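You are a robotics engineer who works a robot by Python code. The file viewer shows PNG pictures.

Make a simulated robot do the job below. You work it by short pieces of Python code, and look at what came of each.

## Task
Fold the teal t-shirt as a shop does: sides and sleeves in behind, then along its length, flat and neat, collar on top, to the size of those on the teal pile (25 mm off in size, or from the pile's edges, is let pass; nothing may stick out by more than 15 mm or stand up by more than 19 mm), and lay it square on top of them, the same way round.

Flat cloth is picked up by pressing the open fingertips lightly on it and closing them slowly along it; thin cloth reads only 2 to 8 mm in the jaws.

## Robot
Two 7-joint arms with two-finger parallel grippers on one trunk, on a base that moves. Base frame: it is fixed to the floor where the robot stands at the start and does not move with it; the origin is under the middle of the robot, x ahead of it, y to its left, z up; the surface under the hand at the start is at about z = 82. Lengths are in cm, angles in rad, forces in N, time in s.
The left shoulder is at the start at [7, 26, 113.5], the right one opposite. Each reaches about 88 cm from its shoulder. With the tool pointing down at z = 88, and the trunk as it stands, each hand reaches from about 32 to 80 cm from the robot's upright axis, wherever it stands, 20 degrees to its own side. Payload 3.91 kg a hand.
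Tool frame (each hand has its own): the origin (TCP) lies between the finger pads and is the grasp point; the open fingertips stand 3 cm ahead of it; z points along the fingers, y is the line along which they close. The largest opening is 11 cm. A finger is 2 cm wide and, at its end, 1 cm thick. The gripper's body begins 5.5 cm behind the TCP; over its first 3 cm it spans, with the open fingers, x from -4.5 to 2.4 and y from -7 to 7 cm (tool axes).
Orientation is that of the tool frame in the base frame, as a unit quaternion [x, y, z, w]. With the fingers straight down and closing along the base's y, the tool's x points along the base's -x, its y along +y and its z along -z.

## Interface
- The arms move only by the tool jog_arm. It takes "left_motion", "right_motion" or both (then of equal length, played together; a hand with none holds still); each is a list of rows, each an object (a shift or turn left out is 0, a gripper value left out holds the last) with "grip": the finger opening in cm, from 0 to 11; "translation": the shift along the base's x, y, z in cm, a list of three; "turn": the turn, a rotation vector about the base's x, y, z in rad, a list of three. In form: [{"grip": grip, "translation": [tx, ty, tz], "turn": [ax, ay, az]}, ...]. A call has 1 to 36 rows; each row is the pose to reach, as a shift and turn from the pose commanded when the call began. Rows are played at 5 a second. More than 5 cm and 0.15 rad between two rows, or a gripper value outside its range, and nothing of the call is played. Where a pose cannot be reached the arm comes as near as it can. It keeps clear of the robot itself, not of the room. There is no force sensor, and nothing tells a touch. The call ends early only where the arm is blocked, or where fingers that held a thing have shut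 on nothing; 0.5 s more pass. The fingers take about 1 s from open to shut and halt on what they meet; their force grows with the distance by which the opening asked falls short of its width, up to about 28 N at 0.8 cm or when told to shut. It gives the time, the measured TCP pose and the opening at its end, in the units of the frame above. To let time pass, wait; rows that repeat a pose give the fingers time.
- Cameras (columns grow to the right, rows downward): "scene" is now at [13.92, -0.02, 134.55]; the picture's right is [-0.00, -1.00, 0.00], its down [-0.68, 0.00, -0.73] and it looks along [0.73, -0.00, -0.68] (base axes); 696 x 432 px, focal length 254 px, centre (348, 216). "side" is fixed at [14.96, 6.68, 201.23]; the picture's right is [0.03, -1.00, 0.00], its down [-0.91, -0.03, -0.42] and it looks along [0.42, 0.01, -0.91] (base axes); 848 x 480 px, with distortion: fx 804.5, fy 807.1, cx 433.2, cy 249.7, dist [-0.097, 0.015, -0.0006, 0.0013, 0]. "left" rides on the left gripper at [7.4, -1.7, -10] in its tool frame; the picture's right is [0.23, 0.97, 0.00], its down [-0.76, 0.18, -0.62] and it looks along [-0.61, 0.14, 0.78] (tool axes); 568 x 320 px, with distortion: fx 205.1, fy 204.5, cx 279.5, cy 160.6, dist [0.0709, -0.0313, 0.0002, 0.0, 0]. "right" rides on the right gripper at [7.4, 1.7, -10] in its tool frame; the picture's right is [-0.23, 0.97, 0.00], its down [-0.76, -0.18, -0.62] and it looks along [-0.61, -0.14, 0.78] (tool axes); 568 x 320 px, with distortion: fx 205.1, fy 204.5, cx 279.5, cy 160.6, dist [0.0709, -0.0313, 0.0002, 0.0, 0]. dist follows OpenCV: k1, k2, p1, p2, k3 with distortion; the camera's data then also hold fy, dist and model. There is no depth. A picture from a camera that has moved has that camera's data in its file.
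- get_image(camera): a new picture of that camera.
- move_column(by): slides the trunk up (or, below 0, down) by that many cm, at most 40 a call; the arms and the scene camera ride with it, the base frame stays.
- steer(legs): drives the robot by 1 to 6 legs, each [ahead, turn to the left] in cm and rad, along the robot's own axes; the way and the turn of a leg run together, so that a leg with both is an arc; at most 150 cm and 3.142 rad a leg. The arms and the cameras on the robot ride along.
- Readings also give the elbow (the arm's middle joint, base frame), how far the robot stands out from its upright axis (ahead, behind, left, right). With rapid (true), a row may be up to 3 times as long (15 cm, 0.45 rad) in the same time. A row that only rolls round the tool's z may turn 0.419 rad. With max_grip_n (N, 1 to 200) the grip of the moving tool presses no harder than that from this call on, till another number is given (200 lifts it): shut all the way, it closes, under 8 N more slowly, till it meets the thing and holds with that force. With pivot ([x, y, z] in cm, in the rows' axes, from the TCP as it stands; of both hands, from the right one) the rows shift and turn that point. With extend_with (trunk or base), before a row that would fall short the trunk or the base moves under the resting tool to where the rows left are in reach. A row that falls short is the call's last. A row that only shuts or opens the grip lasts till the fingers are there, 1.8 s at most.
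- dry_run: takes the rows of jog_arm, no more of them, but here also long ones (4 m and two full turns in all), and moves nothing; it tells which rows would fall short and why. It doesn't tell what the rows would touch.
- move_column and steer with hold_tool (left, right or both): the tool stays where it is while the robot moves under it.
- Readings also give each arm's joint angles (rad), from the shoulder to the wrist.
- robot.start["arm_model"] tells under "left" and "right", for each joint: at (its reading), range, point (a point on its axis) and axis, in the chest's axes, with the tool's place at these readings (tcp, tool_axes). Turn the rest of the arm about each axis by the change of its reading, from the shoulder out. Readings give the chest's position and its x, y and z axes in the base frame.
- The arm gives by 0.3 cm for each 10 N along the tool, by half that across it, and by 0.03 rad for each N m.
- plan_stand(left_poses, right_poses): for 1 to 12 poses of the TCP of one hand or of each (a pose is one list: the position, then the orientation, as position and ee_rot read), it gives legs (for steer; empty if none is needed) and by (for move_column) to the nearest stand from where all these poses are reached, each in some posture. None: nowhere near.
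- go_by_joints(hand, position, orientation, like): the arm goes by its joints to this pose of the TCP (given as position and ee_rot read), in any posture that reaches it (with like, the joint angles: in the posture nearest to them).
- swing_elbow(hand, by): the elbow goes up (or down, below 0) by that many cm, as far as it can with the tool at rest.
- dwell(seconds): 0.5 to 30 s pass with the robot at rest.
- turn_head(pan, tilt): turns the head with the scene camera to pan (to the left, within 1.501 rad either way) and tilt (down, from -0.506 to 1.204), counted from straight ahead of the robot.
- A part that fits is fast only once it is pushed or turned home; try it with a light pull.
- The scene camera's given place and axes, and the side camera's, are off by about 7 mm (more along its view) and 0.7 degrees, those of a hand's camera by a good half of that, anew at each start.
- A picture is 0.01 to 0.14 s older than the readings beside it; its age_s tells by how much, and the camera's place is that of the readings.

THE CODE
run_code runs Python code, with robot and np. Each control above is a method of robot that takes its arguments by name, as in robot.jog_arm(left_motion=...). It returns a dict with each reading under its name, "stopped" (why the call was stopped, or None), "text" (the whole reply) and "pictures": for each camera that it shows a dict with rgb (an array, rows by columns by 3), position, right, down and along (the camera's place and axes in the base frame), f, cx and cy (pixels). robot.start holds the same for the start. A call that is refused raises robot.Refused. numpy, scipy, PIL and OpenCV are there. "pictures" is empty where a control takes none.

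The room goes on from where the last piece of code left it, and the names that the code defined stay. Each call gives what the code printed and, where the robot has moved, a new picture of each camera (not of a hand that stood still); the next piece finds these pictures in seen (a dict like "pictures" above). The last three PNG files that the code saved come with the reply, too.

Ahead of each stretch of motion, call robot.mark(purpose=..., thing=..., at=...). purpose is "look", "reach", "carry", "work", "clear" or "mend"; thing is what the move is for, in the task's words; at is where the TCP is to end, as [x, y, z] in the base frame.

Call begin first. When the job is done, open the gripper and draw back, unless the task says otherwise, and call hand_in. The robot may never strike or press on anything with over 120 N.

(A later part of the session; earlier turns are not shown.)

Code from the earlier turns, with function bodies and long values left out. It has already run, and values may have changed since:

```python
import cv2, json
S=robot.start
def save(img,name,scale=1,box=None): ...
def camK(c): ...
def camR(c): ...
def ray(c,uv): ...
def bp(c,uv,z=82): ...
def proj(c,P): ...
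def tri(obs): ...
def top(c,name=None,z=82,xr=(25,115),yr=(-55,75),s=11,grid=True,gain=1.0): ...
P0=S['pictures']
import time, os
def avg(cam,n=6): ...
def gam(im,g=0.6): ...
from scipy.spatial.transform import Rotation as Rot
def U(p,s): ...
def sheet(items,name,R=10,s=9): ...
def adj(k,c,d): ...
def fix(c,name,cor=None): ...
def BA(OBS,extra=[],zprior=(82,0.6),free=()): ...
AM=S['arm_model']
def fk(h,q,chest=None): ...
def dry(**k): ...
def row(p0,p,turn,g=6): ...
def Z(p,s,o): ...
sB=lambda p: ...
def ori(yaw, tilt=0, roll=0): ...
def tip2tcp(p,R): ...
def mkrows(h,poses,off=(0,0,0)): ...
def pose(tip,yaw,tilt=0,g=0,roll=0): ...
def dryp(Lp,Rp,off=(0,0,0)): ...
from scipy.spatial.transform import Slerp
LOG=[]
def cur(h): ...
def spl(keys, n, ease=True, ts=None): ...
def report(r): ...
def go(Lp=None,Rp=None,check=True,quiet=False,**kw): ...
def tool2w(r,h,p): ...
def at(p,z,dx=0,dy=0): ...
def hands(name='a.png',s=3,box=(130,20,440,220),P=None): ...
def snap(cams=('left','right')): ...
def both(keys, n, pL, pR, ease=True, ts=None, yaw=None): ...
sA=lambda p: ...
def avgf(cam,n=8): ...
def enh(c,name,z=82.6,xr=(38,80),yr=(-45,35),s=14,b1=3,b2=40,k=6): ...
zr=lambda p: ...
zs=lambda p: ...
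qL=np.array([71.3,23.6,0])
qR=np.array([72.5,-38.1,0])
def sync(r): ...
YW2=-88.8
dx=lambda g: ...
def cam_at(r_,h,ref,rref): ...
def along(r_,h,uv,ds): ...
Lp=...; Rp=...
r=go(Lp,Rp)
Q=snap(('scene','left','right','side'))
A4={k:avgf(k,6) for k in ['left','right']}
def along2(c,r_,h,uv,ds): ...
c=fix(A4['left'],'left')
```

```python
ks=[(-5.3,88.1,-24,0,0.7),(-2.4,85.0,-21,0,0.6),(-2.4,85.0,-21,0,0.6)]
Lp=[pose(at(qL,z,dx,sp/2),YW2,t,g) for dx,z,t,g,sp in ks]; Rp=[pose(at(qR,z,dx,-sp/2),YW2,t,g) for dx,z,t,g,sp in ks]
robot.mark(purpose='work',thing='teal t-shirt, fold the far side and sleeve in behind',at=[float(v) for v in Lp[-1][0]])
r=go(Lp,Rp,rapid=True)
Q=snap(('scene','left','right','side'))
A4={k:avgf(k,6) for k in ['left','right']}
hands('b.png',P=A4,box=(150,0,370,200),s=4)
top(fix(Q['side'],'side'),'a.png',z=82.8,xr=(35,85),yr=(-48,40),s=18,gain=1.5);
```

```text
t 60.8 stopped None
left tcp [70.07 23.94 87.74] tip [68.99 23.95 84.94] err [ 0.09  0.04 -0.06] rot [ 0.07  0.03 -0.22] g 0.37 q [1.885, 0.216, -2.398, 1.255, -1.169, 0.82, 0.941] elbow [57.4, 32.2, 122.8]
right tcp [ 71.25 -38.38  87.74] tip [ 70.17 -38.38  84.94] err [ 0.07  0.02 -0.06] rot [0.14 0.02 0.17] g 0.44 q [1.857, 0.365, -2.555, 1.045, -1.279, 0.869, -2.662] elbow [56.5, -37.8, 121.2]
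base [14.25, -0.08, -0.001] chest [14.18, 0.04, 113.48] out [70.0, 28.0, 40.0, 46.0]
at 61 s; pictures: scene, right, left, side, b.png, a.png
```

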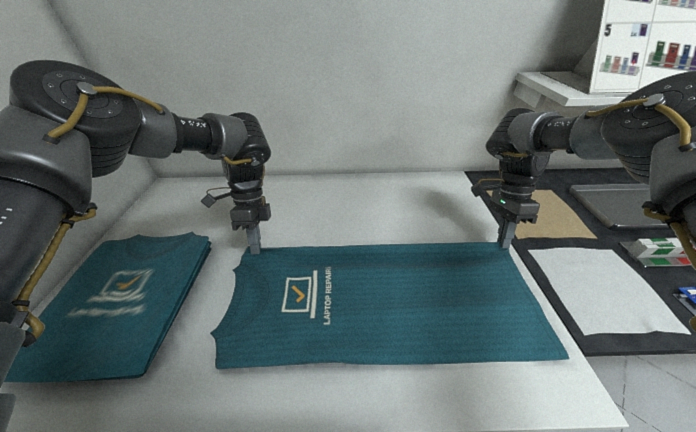

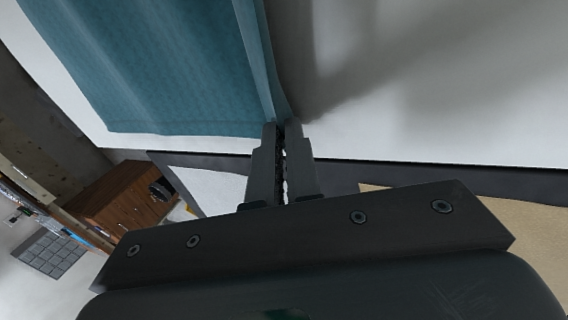

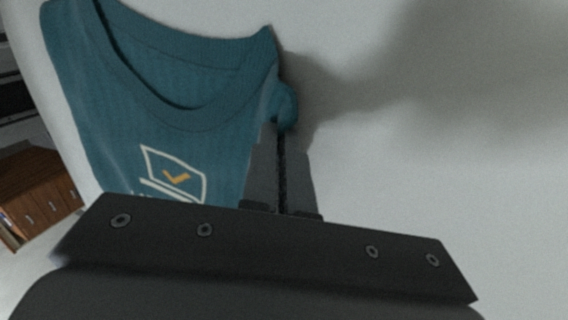

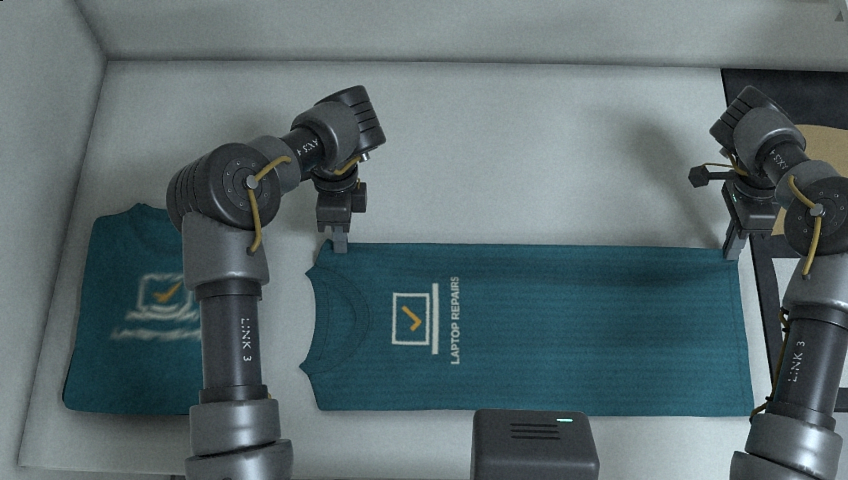

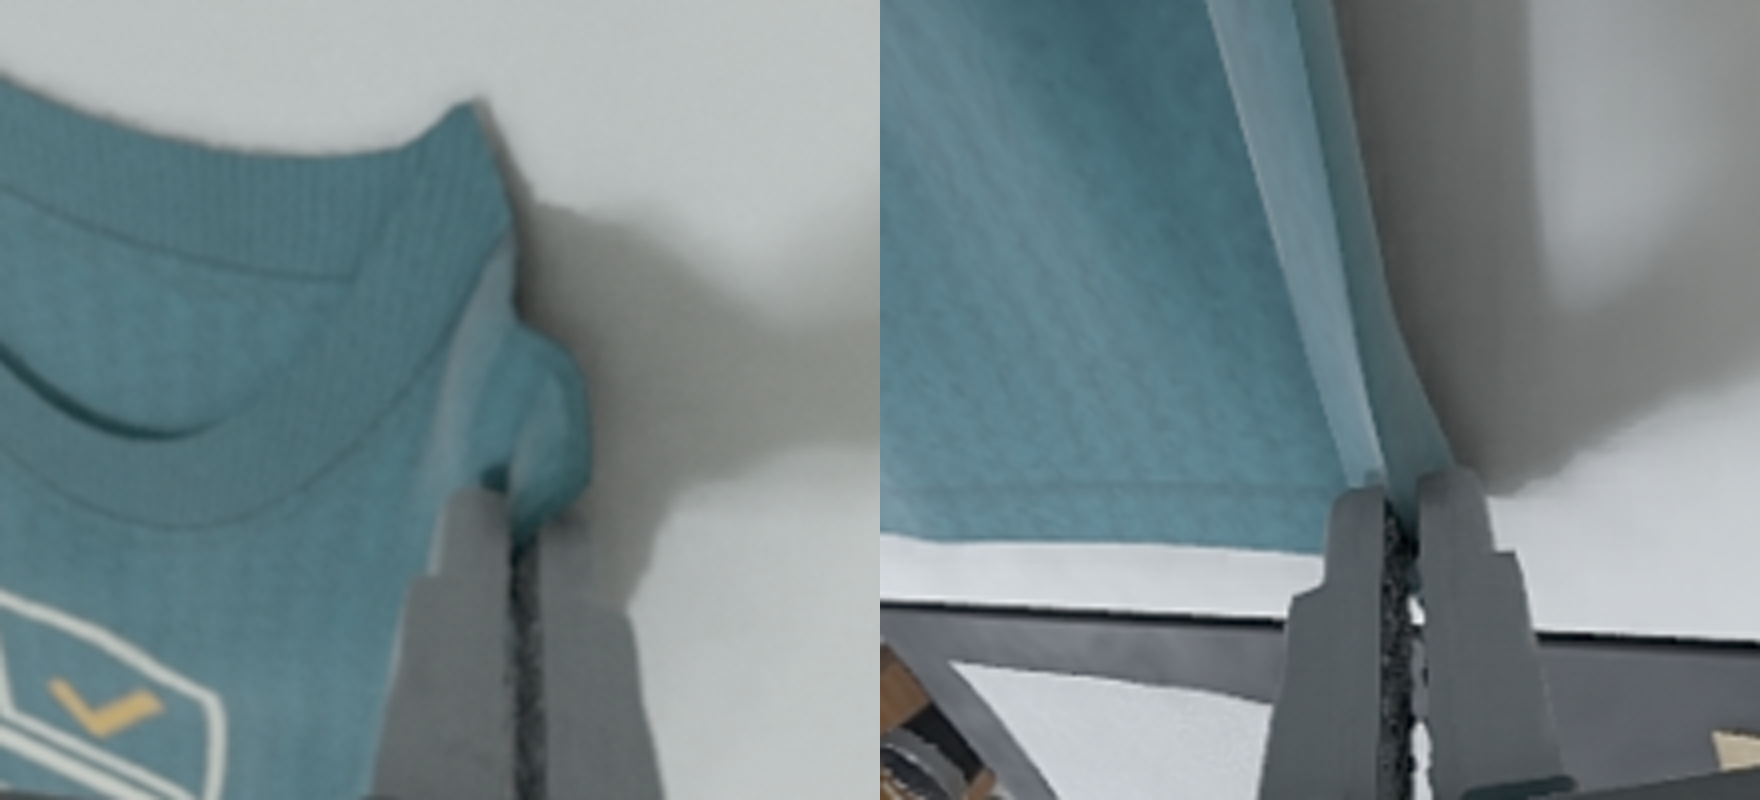

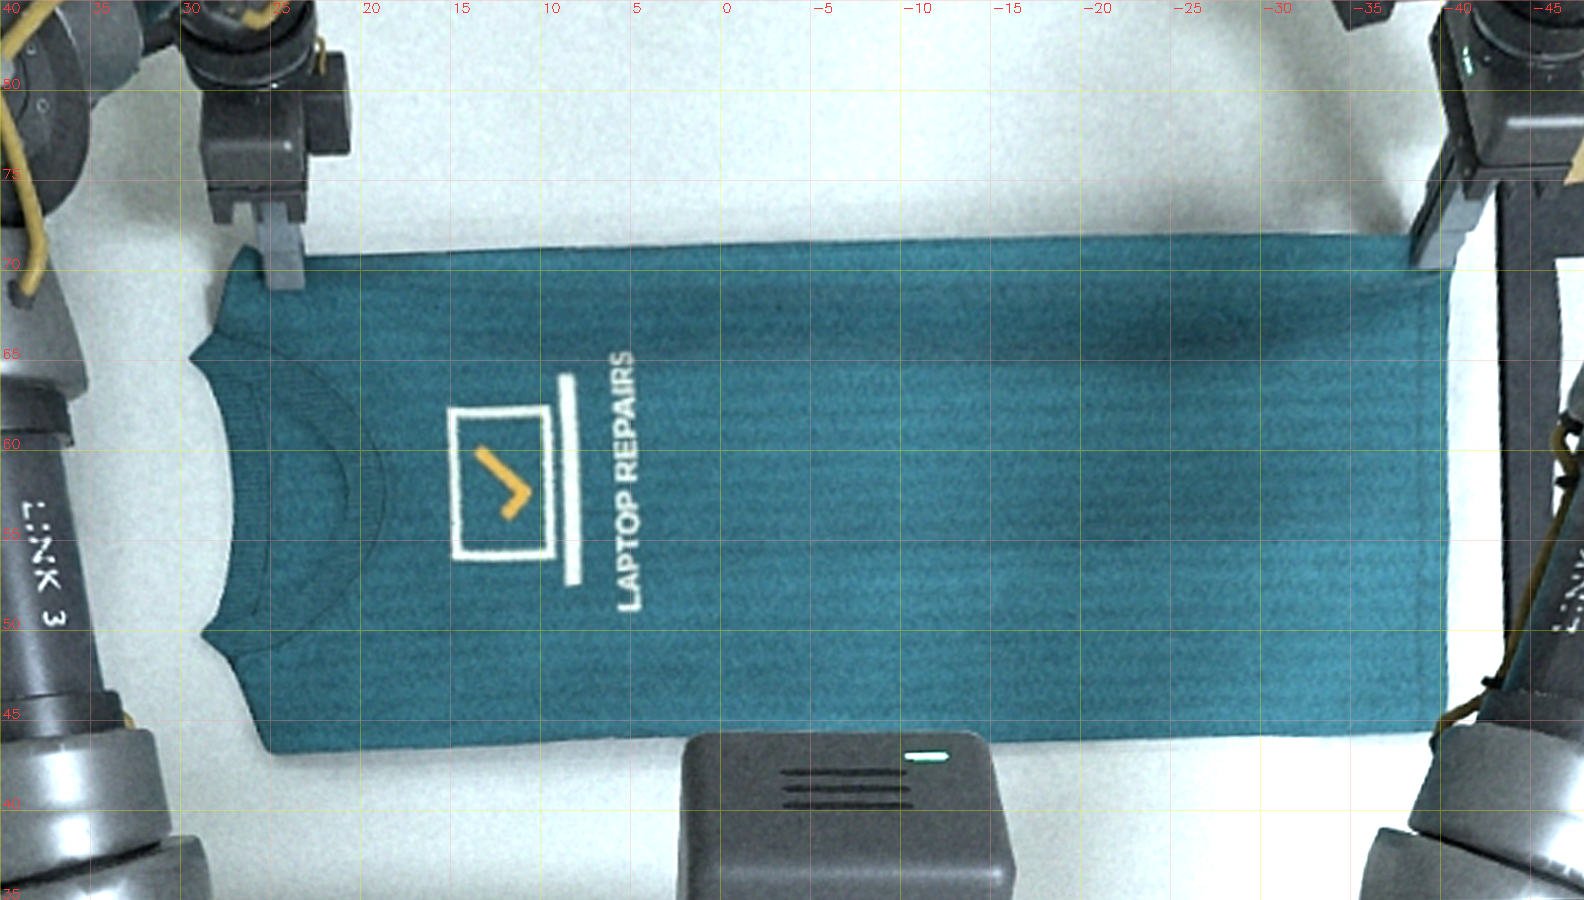

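```python
ks=[(-2.2,84.3,-21,0,0.6),(-2.0,83.6,-21,0,0.5),(-1.9,83.2,-21,0,0.4),(-1.9,83.15,-20.5,1.5,0.4),(-1.8,83.12,-19.5,2.0,0.4),(-1.6,83.1,-18,2.5,0.4),(-0.8,83.05,-15,2.5,0.4),(0.3,83.05,-11,2.5,0.4),(1.4,83.2,-7,2.5,0.4),(2.2,84,-4,3,0.4),(2.3,86,-1,4,0.4),(1.5,88.5,0,5,0.4),(0,90.5,0,5,0.4),(-1,91.2,0,5,0.4)]
Lp=[pose(at(qL,z,dx,sp/2),YW2,t,g) for dx,z,t,g,sp in ks]; Rp=[pose(at(qR,z,dx,-sp/2),YW2,t,g) for dx,z,t,g,sp in ks]
robot.mark(purpose='clear',thing='teal t-shirt, far fold',at=[float(v) for v in Lp[-1][0]])
r=go(Lp,Rp)
P5={k:avgf(k,6) for k in ['left','right','scene','side']}; r5=r
hands('b.png',P=P5,box=(80,0,380,200),s=3)
top(fix(P5['scene'],'scene'),'a.png',z=82.8,xr=(35,85),yr=(-48,40),s=18,gain=1.5);
enh(fix(P5['side'],'side'),'c.png',z=82.8);
```

```text
t 64.8 stopped None
left tcp [70.35 23.79 94.2 ] tip [70.35 23.79 91.2 ] err [ 0.05 -0.01  0.  ] rot [ 0.08 -0.08 -0.07] g 4.96 q [2.021, 0.443, -2.128, 1.648, -1.19, 0.375, 1.18] elbow [53.6, 39.9, 127.3]
right tcp [ 71.51 -38.29  94.2 ] tip [ 71.5 -38.3  91.2] err [0.01 0.01 0.  ] rot [-0.16  0.16  0.26] g 5.07 q [2.049, 0.667, -2.236, 1.504, -1.248, 0.393, -2.388] elbow [49.9, -47.4, 126.1]
base [14.26, -0.08, -0.001] chest [14.15, 0.01, 113.4] out [63.0, 28.0, 48.0, 56.0]
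at 65 s; pictures: scene, right, left, side, b.png, a.png, c.png
```

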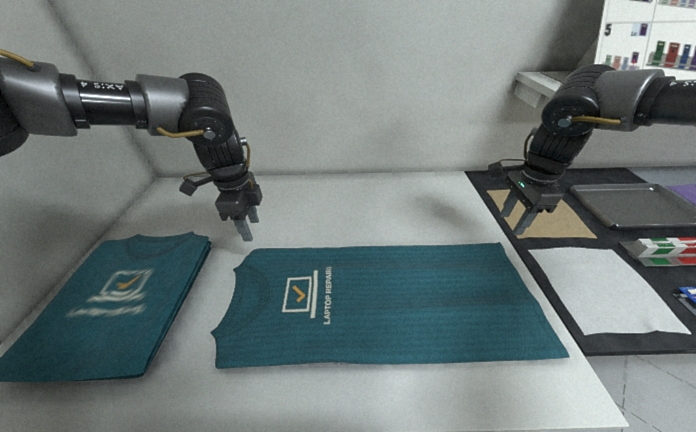

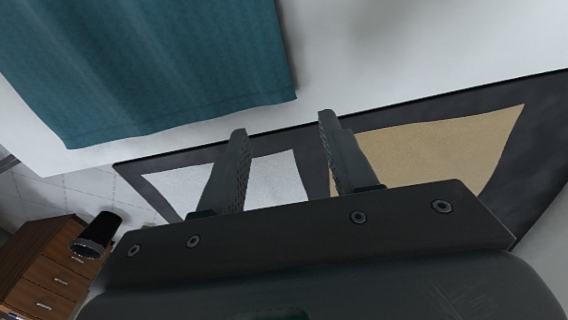

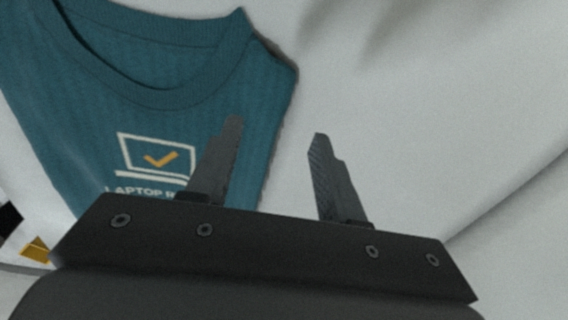

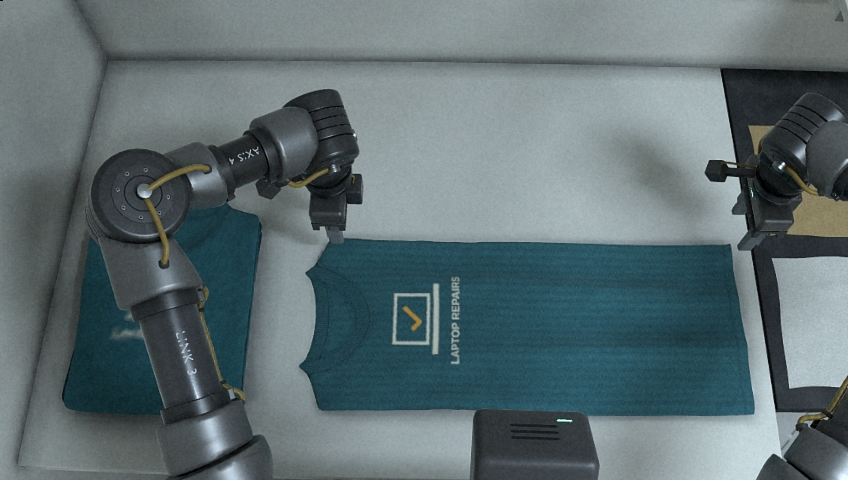

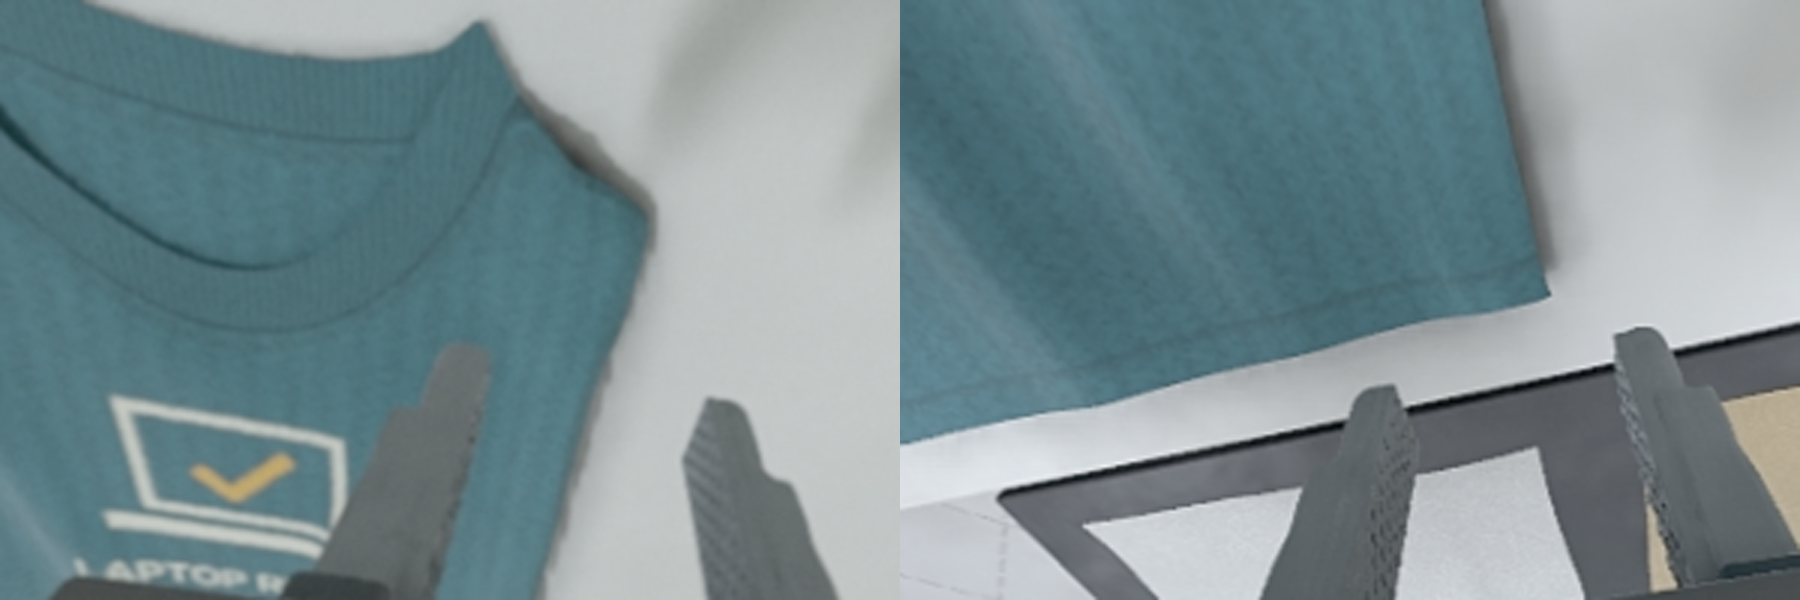

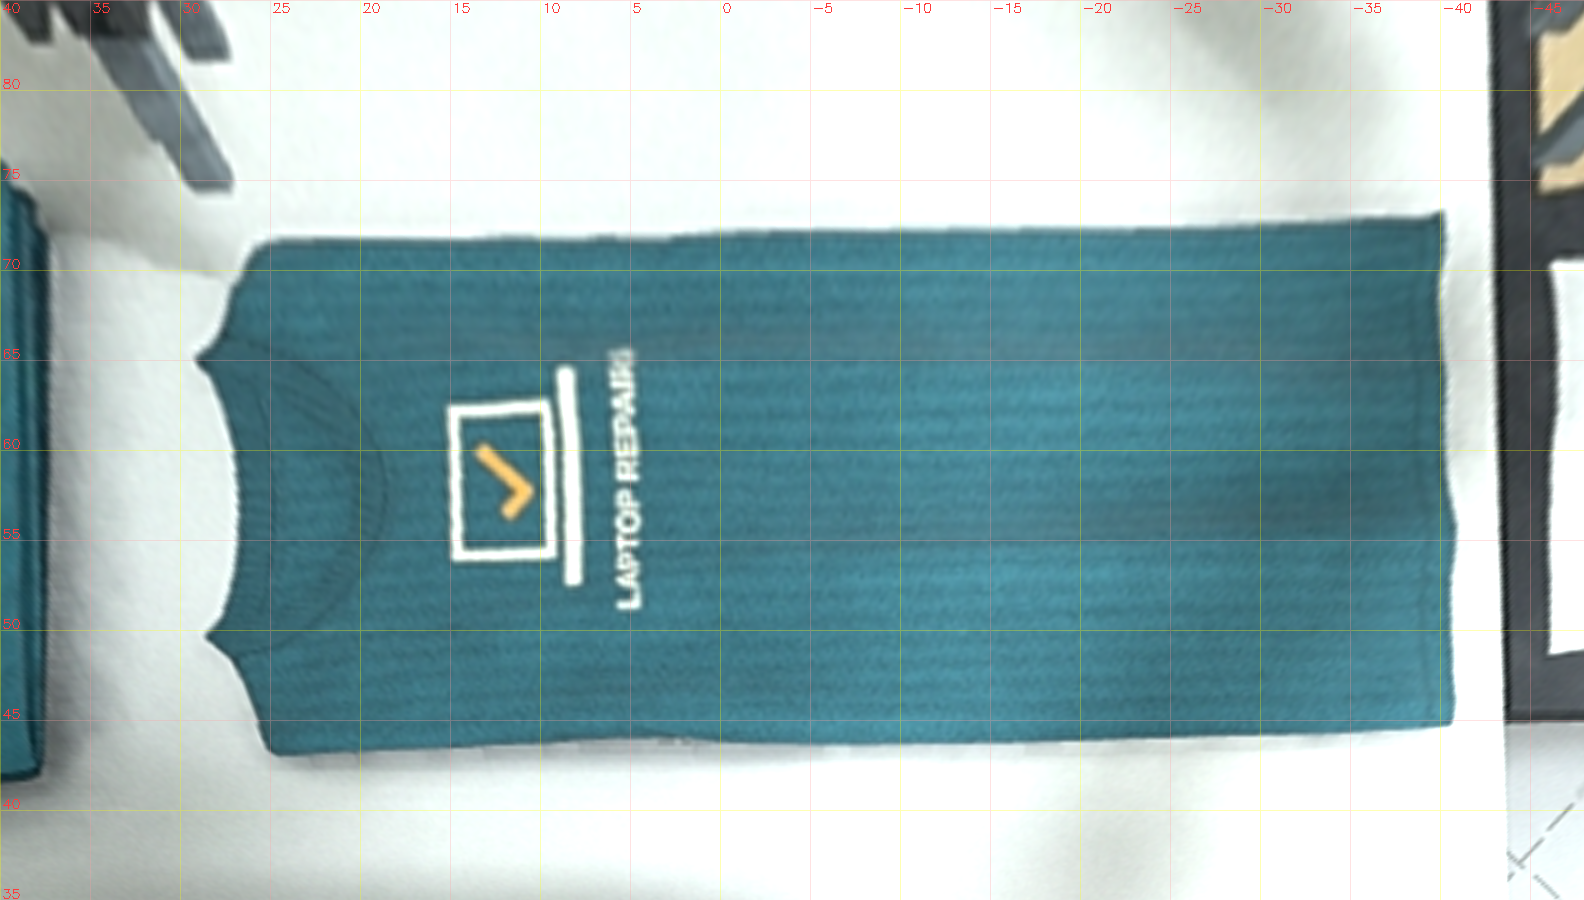

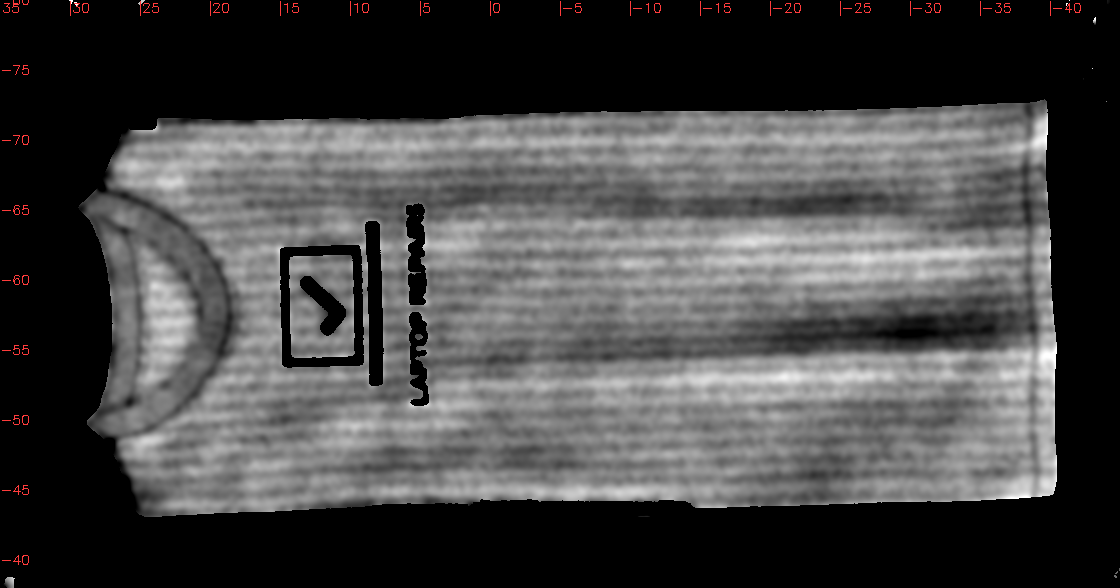

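```python
G={k:fix(P5[k],k) for k in P5}
def warp(c,z,xr,yr,s):
    xs=np.arange(xr[1],xr[0],-1/s); ys=np.arange(yr[1],yr[0],-1/s)
    X,Y=np.meshgrid(xs,ys,indexing='ij')
    uv=proj(c,np.c_[X.ravel(),Y.ravel(),np.full(X.size,z)]).reshape(X.shape+(2,)).astype(np.float32)
    return cv2.remap(c['rgb'].astype(np.float32),uv[...,0],uv[...,1],cv2.INTER_CUBIC)
def height(ca,cb,x,y,w=2.0,zs=np.arange(81.5,86,0.1),ch=0):
    sc_=[]
    for z in zs:
        a=warp(ca,z,(x-w,x+w),(y-w,y+w),8)[...,ch];b=warp(cb,z,(x-w,x+w),(y-w,y+w),8)[...,ch]
        a=cv2.GaussianBlur(a,(0,0),1);b=cv2.GaussianBlur(b,(0,0),1);a-=a.mean();b-=b.mean()
        sc_.append((a*b).sum()/np.sqrt((a*a).sum()*(b*b).sum()))
    i=int(np.argmax(sc_)); return round(zs[i],2),round(sc_[i],2)
for x,y in [(54,15),(62,15),(54,9),(62,9),(58,12),(52,5),(58,5),(65,5),(65,29),(49.7,28.5)]:
    print(x,y,height(G['side'],G['scene'],x,y),height(G['side'],G['left'],x,y))
for x in (45,48,51,54,57,60,63,66,69,72):
    print('hem',x,height(G['side'],G['right'],x,-40,w=1.5),height(G['scene'],G['right'],x,-40,w=1.5))
save(gam(P5['scene']['rgb']),'a.png',4,(190,220,600,390))
```

```text
54 15 (np.float64(83.1), np.float32(0.99)) (np.float64(83.4), np.float32(0.97))
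62 15 (np.float64(83.3), np.float32(0.99)) (np.float64(83.4), np.float32(0.97))
54 9 (np.float64(82.9), np.float32(0.99)) (np.float64(83.4), np.float32(0.96))
62 9 (np.float64(83.6), np.float32(0.98)) (np.float64(83.5), np.float32(0.47))
58 12 (np.float64(83.0), np.float32(0.99)) (np.float64(83.3), np.float32(0.98))
52 5 (np.float64(83.3), np.float32(0.98)) (np.float64(83.8), np.float32(0.83))
58 5 (np.float64(83.0), np.float32(0.98)) (np.float64(83.3), np.float32(0.71))
65 5 (np.float64(83.7), np.float32(0.97)) (np.float64(81.6), np.float32(0.23))
65 29 (np.float64(82.1), np.float32(1.0)) (np.float64(82.5), np.float32(0.2))
code39:13: RuntimeWarning: invalid value encountered in scalar divide
  sc_.append((a*b).sum()/np.sqrt((a*a).sum()*(b*b).sum()))
49.7 28.5 (np.float64(81.9), np.float32(1.0)) (np.float64(81.5), np.float32(nan))
hem 45 (np.float64(83.2), np.float32(0.95)) (np.float64(83.2), np.float32(0.95))
hem 48 (np.float64(83.4), np.float32(0.99)) (np.float64(83.4), np.float32(1.0))
hem 51 (np.float64(84.1), np.float32(1.0)) (np.float64(83.4), np.float32(1.0))
hem 54 (np.float64(83.9), np.float32(1.0)) (np.float64(83.8), np.float32(1.0))
hem 57 (np.float64(82.6), np.float32(1.0)) (np.float64(83.5), np.float32(0.99))
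hem 60 (np.float64(83.0), np.float32(1.0)) (np.float64(83.2), np.float32(1.0))
hem 63 (np.float64(83.2), np.float32(1.0)) (np.float64(83.3), np.float32(1.0))
hem 66 (np.float64(81.8), np.float32(1.0)) (np.float64(83.3), np.float32(1.0))
hem 69 (np.float64(83.8), np.float32(0.99)) (np.float64(83.1), np.float32(0.99))
hem 72 (np.float64(82.0), np.float32(0.9)) (np.float64(83.3), np.float32(0.94))
at 65 s; pictures: a.png
```

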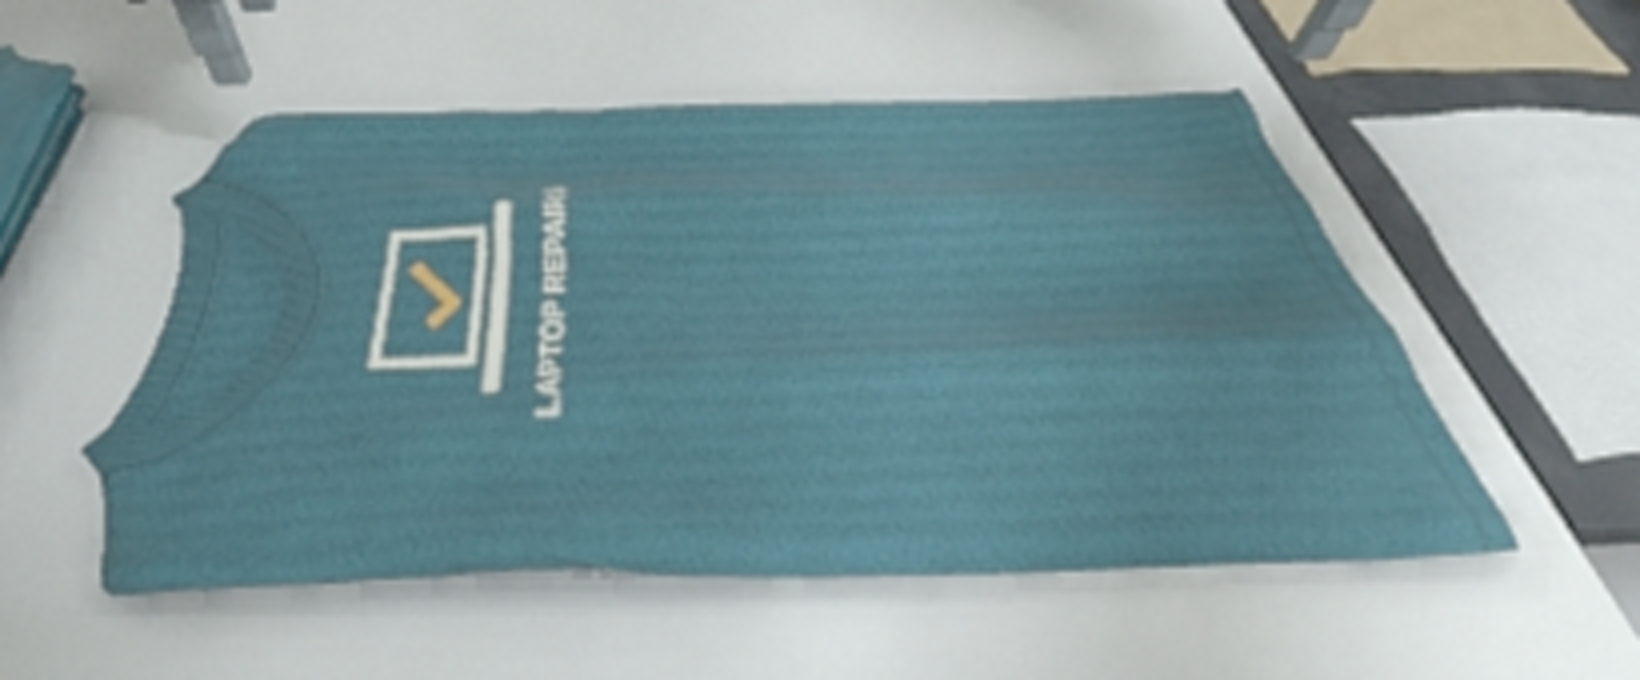

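```python
c0=fix(P0['scene'],'scene')
print('skirting',bp(c0,[U((500,880),2.5),U((425,1075),2.5)],8),bp(c0,[U((526,880),2.5),U((462,1075),2.5)],0))
print('corner',tri([(c0,U((300,130),2.5)),(c0,U((436,392),2.5))])[0], ray(c0,[U((300,150),2.5),U((436,392),2.5)]), ray(fix(P0['side'],'side'),[U((142,0),2),U((212,112),2)]))
for cam,uvs in ((c0,[U((312,175),2.5),U((436,392),2.5)]),(fix(P0['side'],'side'),[U((142,0),2),U((212,112),2)])):
    d=ray(cam,uvs); print([ (cam['position']+dd*(107.5-cam['position'][0])/dd[0]).round(1) for dd in d])
def rodr(a,t):
    K=np.array([[0,-a[2],a[1]],[a[2],0,-a[0]],[-a[1],a[0],0]]); return np.eye(3)+np.sin(t)*K+(1-np.cos(t))*K@K
MD={}
for h in AM:
    m=AM[h]; ax=np.array(m['axis'],float); ax/=np.linalg.norm(ax,axis=1)[:,None]
    MD[h]=(np.array(m['point']+[m['tcp']],float),ax,np.array(m['tool_axes'],float),np.array(m['at']),np.array(m['range']))
def fk2(h,q):
    pts,ax,T,a0,_=MD[h]; pts=pts.copy(); ax=ax.copy()
    for i in range(7):
        R=rodr(ax[i],q[i]-a0[i]); pts[i+1:]=(pts[i+1:]-pts[i])@R.T+pts[i]; ax[i+1:]=ax[i+1:]@R.T; T=T@R.T
    return pts,ax,T.T
def ik(h,q,p,R,it=12,null=None):
    q=np.array(q,float); rg=MD[h][4]
    for _ in range(it):
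        pts,ax,T=fk2(h,q)
        e=np.r_[p-pts[7],30*Rot.from_matrix(R@T.T).as_rotvec()]
        J=np.vstack([np.cross(ax,pts[7]-pts[:7]).T,30*ax.T])
        if np.linalg.norm(e)<0.02 and null is None: break
        W=np.ones(7)
        for rep in range(3):
            Jw=J*W; Ji=Jw.T@np.linalg.inv(Jw@Jw.T+0.5*np.eye(6)); dq=W*(Ji@e)
            if null is not None: dq+=W*((np.eye(7)-Ji@Jw)@(W*null(q)))
            bad=((q+dq<rg[:,0]+.02)&(dq<0))|((q+dq>rg[:,1]-.02)&(dq>0))
            if not (bad&(W>0)).any(): break
            W[bad]=0
        q=np.clip(q+dq*min(1,0.4/(np.abs(dq).max()+1e-9)),rg[:,0]+.01,rg[:,1]-.01)
    pts,ax,T=fk2(h,q)
    return q,np.linalg.norm(np.r_[p-pts[7],30*Rot.from_matrix(R@T.T).as_rotvec()]),pts
def swivel(h,pts):
    s,e,w=pts[1],pts[3],pts[5]; u=(w-s)/np.linalg.norm(w-s); up=np.array([0,0,1.])-u[2]*u; up/=np.linalg.norm(up); out=np.cross(up,u)*(1 if h=='left' else -1)
    return np.degrees(np.arctan2((e-s)@out,(e-s)@up))
for h in ['left','right']:
    q=np.array(S[h+'_joint angles']); prev=S
    for r_ in LOG:
        pa=np.array(prev[h+'_position'])-prev['chest position']; pb=np.array(r_[h+'_position'])-r_['chest position']
        sl=Slerp([0,1],Rot.from_quat([prev[h+'_ee_rot'],r_[h+'_ee_rot']])); q=np.array(prev[h+'_joint angles'])
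        for t in np.linspace(.1,1,10): q,e,pts=ik(h,q,pa+(pb-pa)*t,sl(t).as_matrix())
        pm=fk2(h,r_[h+'_joint angles'])[0]
        print(h,r_['t'],'swivel real %.0f minnorm %.0f'%(swivel(h,pm),swivel(h,pts)),(pm[3]+r_['chest position']-r_[h+'_elbow']).round(1)); prev=r_
```

```text
skirting [[58.22 71.06  8.  ]
 [29.97 70.6   8.  ]] [[61.   70.33  0.  ]
 [30.99 68.93  0.  ]]
corner [ 13.56  -0.09 134.69] [[ 1.15  0.9  -0.21]
 [ 0.9   0.69 -0.5 ]] [[ 0.69  0.49 -0.77]
 [ 0.63  0.44 -0.8 ]]
[array([107.5,  73.3, 114.6]), array([107.5,  72.2,  82.7])]
[array([107.5,  72.5,  98. ]), array([107.5,  71.8,  82.8])]
left 4.3 swivel real 46 minnorm 32 [-0.  -0.   0.1]
left 5.6 swivel real 46 minnorm 45 [-0.1  0.   0. ]
left 14.1 swivel real 46 minnorm 46 [-0.1  0.   0. ]
left 16.7 swivel real 46 minnorm 46 [ 0. -0.  0.]
left 20.4 swivel real 32 minnorm 31 [-0.  0.  0.]
left 24.0 swivel real 49 minnorm 48 [-0.  0.  0.]
left 27.4 swivel real 51 minnorm 51 [-0. -0.  0.]
left 30.3 swivel real 41 minnorm 40 [-0. -0. -0.]
left 32.7 swivel real 46 minnorm 51 [ 0.  -0.1  0.1]
left 37.8 swivel real 46 minnorm 40 [ 0.  -0.1  0.1]
left 40.7 swivel real 48 minnorm 48 [ 0.  -0.1  0. ]
left 43.5 swivel real 53 minnorm 53 [ 0.1 -0.2 -0. ]
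left 47.2 swivel real 58 minnorm 60 [ 0.1 -0.1  0. ]
left 51.6 swivel real 55 minnorm 54 [ 0.1 -0.1  0. ]
left 55.2 swivel real 41 minnorm 41 [ 0.1 -0.2  0. ]
left 59.0 swivel real 44 minnorm 44 [ 0.1 -0.1  0. ]
left 60.8 swivel real 28 minnorm 29 [ 0.  -0.1  0.1]
left 64.8 swivel real 48 minnorm 43 [ 0. -0.  0.]
right 4.3 swivel real 48 minnorm 35 [-0.1 -0.   0. ]
right 5.6 swivel real 48 minnorm 48 [-0.1  0.1  0.1]
right 14.1 swivel real 48 minnorm 48 [-0.  0. -0.]
right 16.7 swivel real 51 minnorm 50 [ 0. -0. -0.]
right 20.4 swivel real 23 minnorm 23 [ 0.  0. -0.]
right 24.0 swivel real 56 minnorm 57 [0.  0.1 0.1]
right 27.4 swivel real 61 minnorm 62 [-0.1 -0.   0. ]
right 30.3 swivel real 62 minnorm 59 [ 0. -0. -0.]
right 32.7 swivel real 64 minnorm 64 [ 0. -0. -0.]
right 37.8 swivel real 49 minnorm 48 [-0.1 -0.1 -0. ]
right 40.7 swivel real 51 minnorm 51 [-0.2 -0.1  0. ]
right 43.5 swivel real 55 minnorm 60 [-0.2 -0.   0. ]
right 47.2 swivel real 57 minnorm 56 [-0.1 -0.1 -0. ]
right 51.6 swivel real 51 minnorm 51 [-0.1 -0.   0. ]
right 55.2 swivel real 34 minnorm 32 [-0.1 -0.1  0. ]
right 59.0 swivel real 35 minnorm 34 [-0.1 -0.1 -0. ]
right 60.8 swivel real 17 minnorm 17 [-0.1 -0.1 -0. ]
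right 64.8 swivel real 48 minnorm 44 [-0.2 -0.1 -0. ]
at 65 s; pictures: none, as the robot has not moved
```

```python
def Rz(t): return Rot.from_euler('z',t,degrees=True)
def segd(a,b,c,d):
    t=np.linspace(0,1,7)[:,None]; A=a+(b-a)*t; B=c+(d-c)*t
    return np.sqrt(((A[:,None]-B[None])**2).sum(-1)).min()
def solve_sw(h,q,p,R,sw=46):
    q,e,pts=ik(h,q,p,R,it=15)
    for _ in range(4):
        pts,ax,T=fk2(h,q); J=np.vstack([np.cross(ax,pts[7]-pts[:7]).T,30*ax.T]); nv=np.linalg.svd(J)[2][-1]
        s0=swivel(h,pts); ds=(swivel(h,fk2(h,q+0.01*nv)[0])-s0)/0.01
        if abs(s0-sw)<3 or abs(ds)<1: break
        q2=q+np.clip((sw-s0)/ds,-.3,.3)*nv; rg=MD[h][4]
        if ((q2<rg[:,0]+.02)|(q2>rg[:,1]-.02)).any(): break
        q2,e2,p2=ik(h,q2,p,R,it=5)
        if e2>max(e,0.1): break
        q,e=q2,e2
    return q,e,fk2(h,q)[0]
def evalstand(b,keysL,keysR,verbose=False,qL=None,qR=None,sw=46):
    bx,by,th_,dz=b; Rb=Rz(th_); o=np.array([bx,by,113.45+dz]); Ri=Rb.inv()
    qs={'left':np.array([2.0,.44,-2.13,1.65,-1.19,.37,-2.2]) if qL is None else qL,'right':np.array([2.05,.4,-2.2,1.3,-1.2,.4,1.0]) if qR is None else qR}
    emax=0;wall=-99;dmin=99;tmin=99
    for kl,kr in zip(keysL,keysR):
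        P={}
        for h,k in (('left',kl),('right',kr)):
            qs[h],e,P[h]=solve_sw(h,qs[h],Ri.apply(k[0]-o),(Ri*k[1]).as_matrix(),sw); emax=max(emax,e)
            if verbose: print(h,k[0].round(0),qs[h].round(2),'e %.1f'%e,'elbow',(Rb.apply(P[h][3])+o).round(0),'sw %.0f'%swivel(h,P[h]))
        W=Rb.apply(P['left'])+o; wall=max(wall,W[3,1]+8,W[4,1]+6.5,W[5,1]+6.5)
        L_,R_=P['left'],P['right']
        dmin=min(dmin,*[segd(L_[i],L_[j],R_[k],R_[l]) for i,j in((1,3),(3,4),(4,7)) for k,l in((3,4),(4,7))])
        tmin=min(tmin,*[segd(np.array([5,0,-15.]),np.array([5,0,24.]),X[k],X[l]) for X in (L_,R_) for k,l in((1,3),(3,4),(4,7))])
        if emax>3 and not verbose: break
    return round(emax,1),round(wall,1),round(dmin,1),round(tmin,1)
KP=[(80,121,35),(79,114,35),(57,97,30),(42.5,86.3,25),(40,89,15)]
kL=[pose((x,62.7+.03*(x-43),z),-268,t,0,roll=12) for x,z,t in KP]; kR=[pose((x,38.3+.03*(x-43),z),-268,t,0,roll=12) for x,z,t in KP]
t0=time.time(); out=[]
for th_ in (0,15,30,45):
  for bx in (-4,2,8,14):
    for by in (8,14,20,26):
      for dz in (12,):
        v=evalstand((bx,by,th_,dz),kL,kR); out.append(((bx,by,th_,dz),v))
for o in out:
    if o[1][0]<3: print(o[0],[float(v) for v in o[1]])
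print(time.time()-t0)
```

```text
0.857140064239502
at 65 s; pictures: none, as the robot has not moved
```

```python
print(evalstand((10,18,15,12),kL,kR,True))
print(evalstand((14,14,30,12),kL,kR,True))
def plist(ks): return [[float(v) for v in list(k[0])+list(k[1].as_quat())] for k in ks]
try:
    print(robot.plan_stand(left_poses=plist(kL),right_poses=plist(kR))['text'])
except robot.Refused as e: print(e)
```

```text
left [ 78.  63. 123.] [ 2.06  0.31 -2.02  0.96 -1.09  0.14 -2.71] e 0.0 elbow [ 40.  62. 142.] sw 46
right [ 78.  39. 123.] [ 1.96 -0.21 -1.59  0.69 -1.39 -0.17  1.19] e 0.0 elbow [ 53.  14. 139.] sw 46
left [ 77.  63. 116.] [ 2.03  0.37 -2.14  1.18 -0.93  0.06 -2.56] e 0.0 elbow [ 39.  64. 140.] sw 46
right [ 77.  39. 116.] [ 1.91 -0.15 -1.77  0.98 -1.27 -0.15  1.43] e 0.0 elbow [ 55.  12. 137.] sw 49
left [ 56.  63. 100.] [ 2.    0.69 -2.36  2.09 -0.85 -0.5  -2.18] e 0.0 elbow [ 32.  74. 136.] sw 47
right [ 56.  38. 100.] [ 1.83 -0.28 -1.96  1.75 -1.27 -0.35  2.32] e 0.0 elbow [ 54.  16. 134.] sw 46
left [41. 62. 89.] [ 1.67  0.88 -2.35  2.34 -0.91 -0.89 -2.16] e 0.0 elbow [ 28.  78. 126.] sw 46
right [41. 38. 89.] [ 1.5  -0.28 -1.98  1.88 -1.27 -0.61  2.41] e 5.6 elbow [ 54.  17. 122.] sw 61
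left [39. 62. 92.] [ 1.75  0.83 -2.26  2.4  -1.19 -0.63 -1.9 ] e 0.0 elbow [ 29.  77. 128.] sw 46
right [39. 38. 92.] [ 1.56 -0.28 -1.88  1.95 -1.27 -0.44  2.45] e 3.5 elbow [ 54.  17. 124.] sw 63
(np.float64(5.6), np.float64(86.5), np.float64(23.6), np.float64(25.1))
left [ 78.  63. 123.] [ 2.02 -0.05 -2.21  0.62 -0.9   0.47 -2.77] e 0.0 elbow [ 39.  54. 140.] sw 22
right [ 78.  39. 123.] [ 2.12  0.09 -1.87  1.29 -1.38 -0.04  1.72] e 0.0 elbow [ 62.  11. 145.] sw 46
left [ 77.  63. 116.] [ 1.89  0.09 -1.92  0.81 -0.99  0.12 -2.86] e 0.0 elbow [ 38.  58. 136.] sw 46
right [ 77.  39. 116.] [ 2.02  0.11 -1.89  1.42 -1.34 -0.16  1.84] e 0.0 elbow [ 64.  11. 141.] sw 48
left [ 56.  63. 100.] [ 1.62  0.19 -2.01  0.84 -0.94  0.17 -2.8 ] e 17.1 elbow [ 38.  63. 126.] sw 46
right [ 56.  38. 100.] [ 1.84 -0.21 -1.98  1.92 -1.42 -0.33  2.68] e 0.0 elbow [ 58.  22. 134.] sw 45
left [41. 62. 89.] [ 1.38  0.29 -2.01  0.84 -0.94  0.17 -2.8 ] e 24.5 elbow [ 34.  65. 117.] sw 46
right [41. 38. 89.] [ 1.47 -0.21 -1.94  1.93 -1.42 -0.58  2.68] e 6.8 elbow [ 59.  22. 121.] sw 63
left [39. 62. 92.] [ 1.37  0.32 -2.01  0.84 -0.94  0.17 -2.8 ] e 25.7 elbow [ 34.  66. 117.] sw 46
right [39. 38. 92.] [ 1.51 -0.21 -1.83  2.01 -1.42 -0.44  2.73] e 4.5 elbow [ 59.  22. 123.] sw 66
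(np.float64(25.7), np.float64(76.8), np.float64(21.0), np.float64(25.6))
legs: [[0.0, -1.571], [-30.0, 0.0], [0.0, 1.833]]
by: 20.0
at 65 s; pictures: scene, side
```

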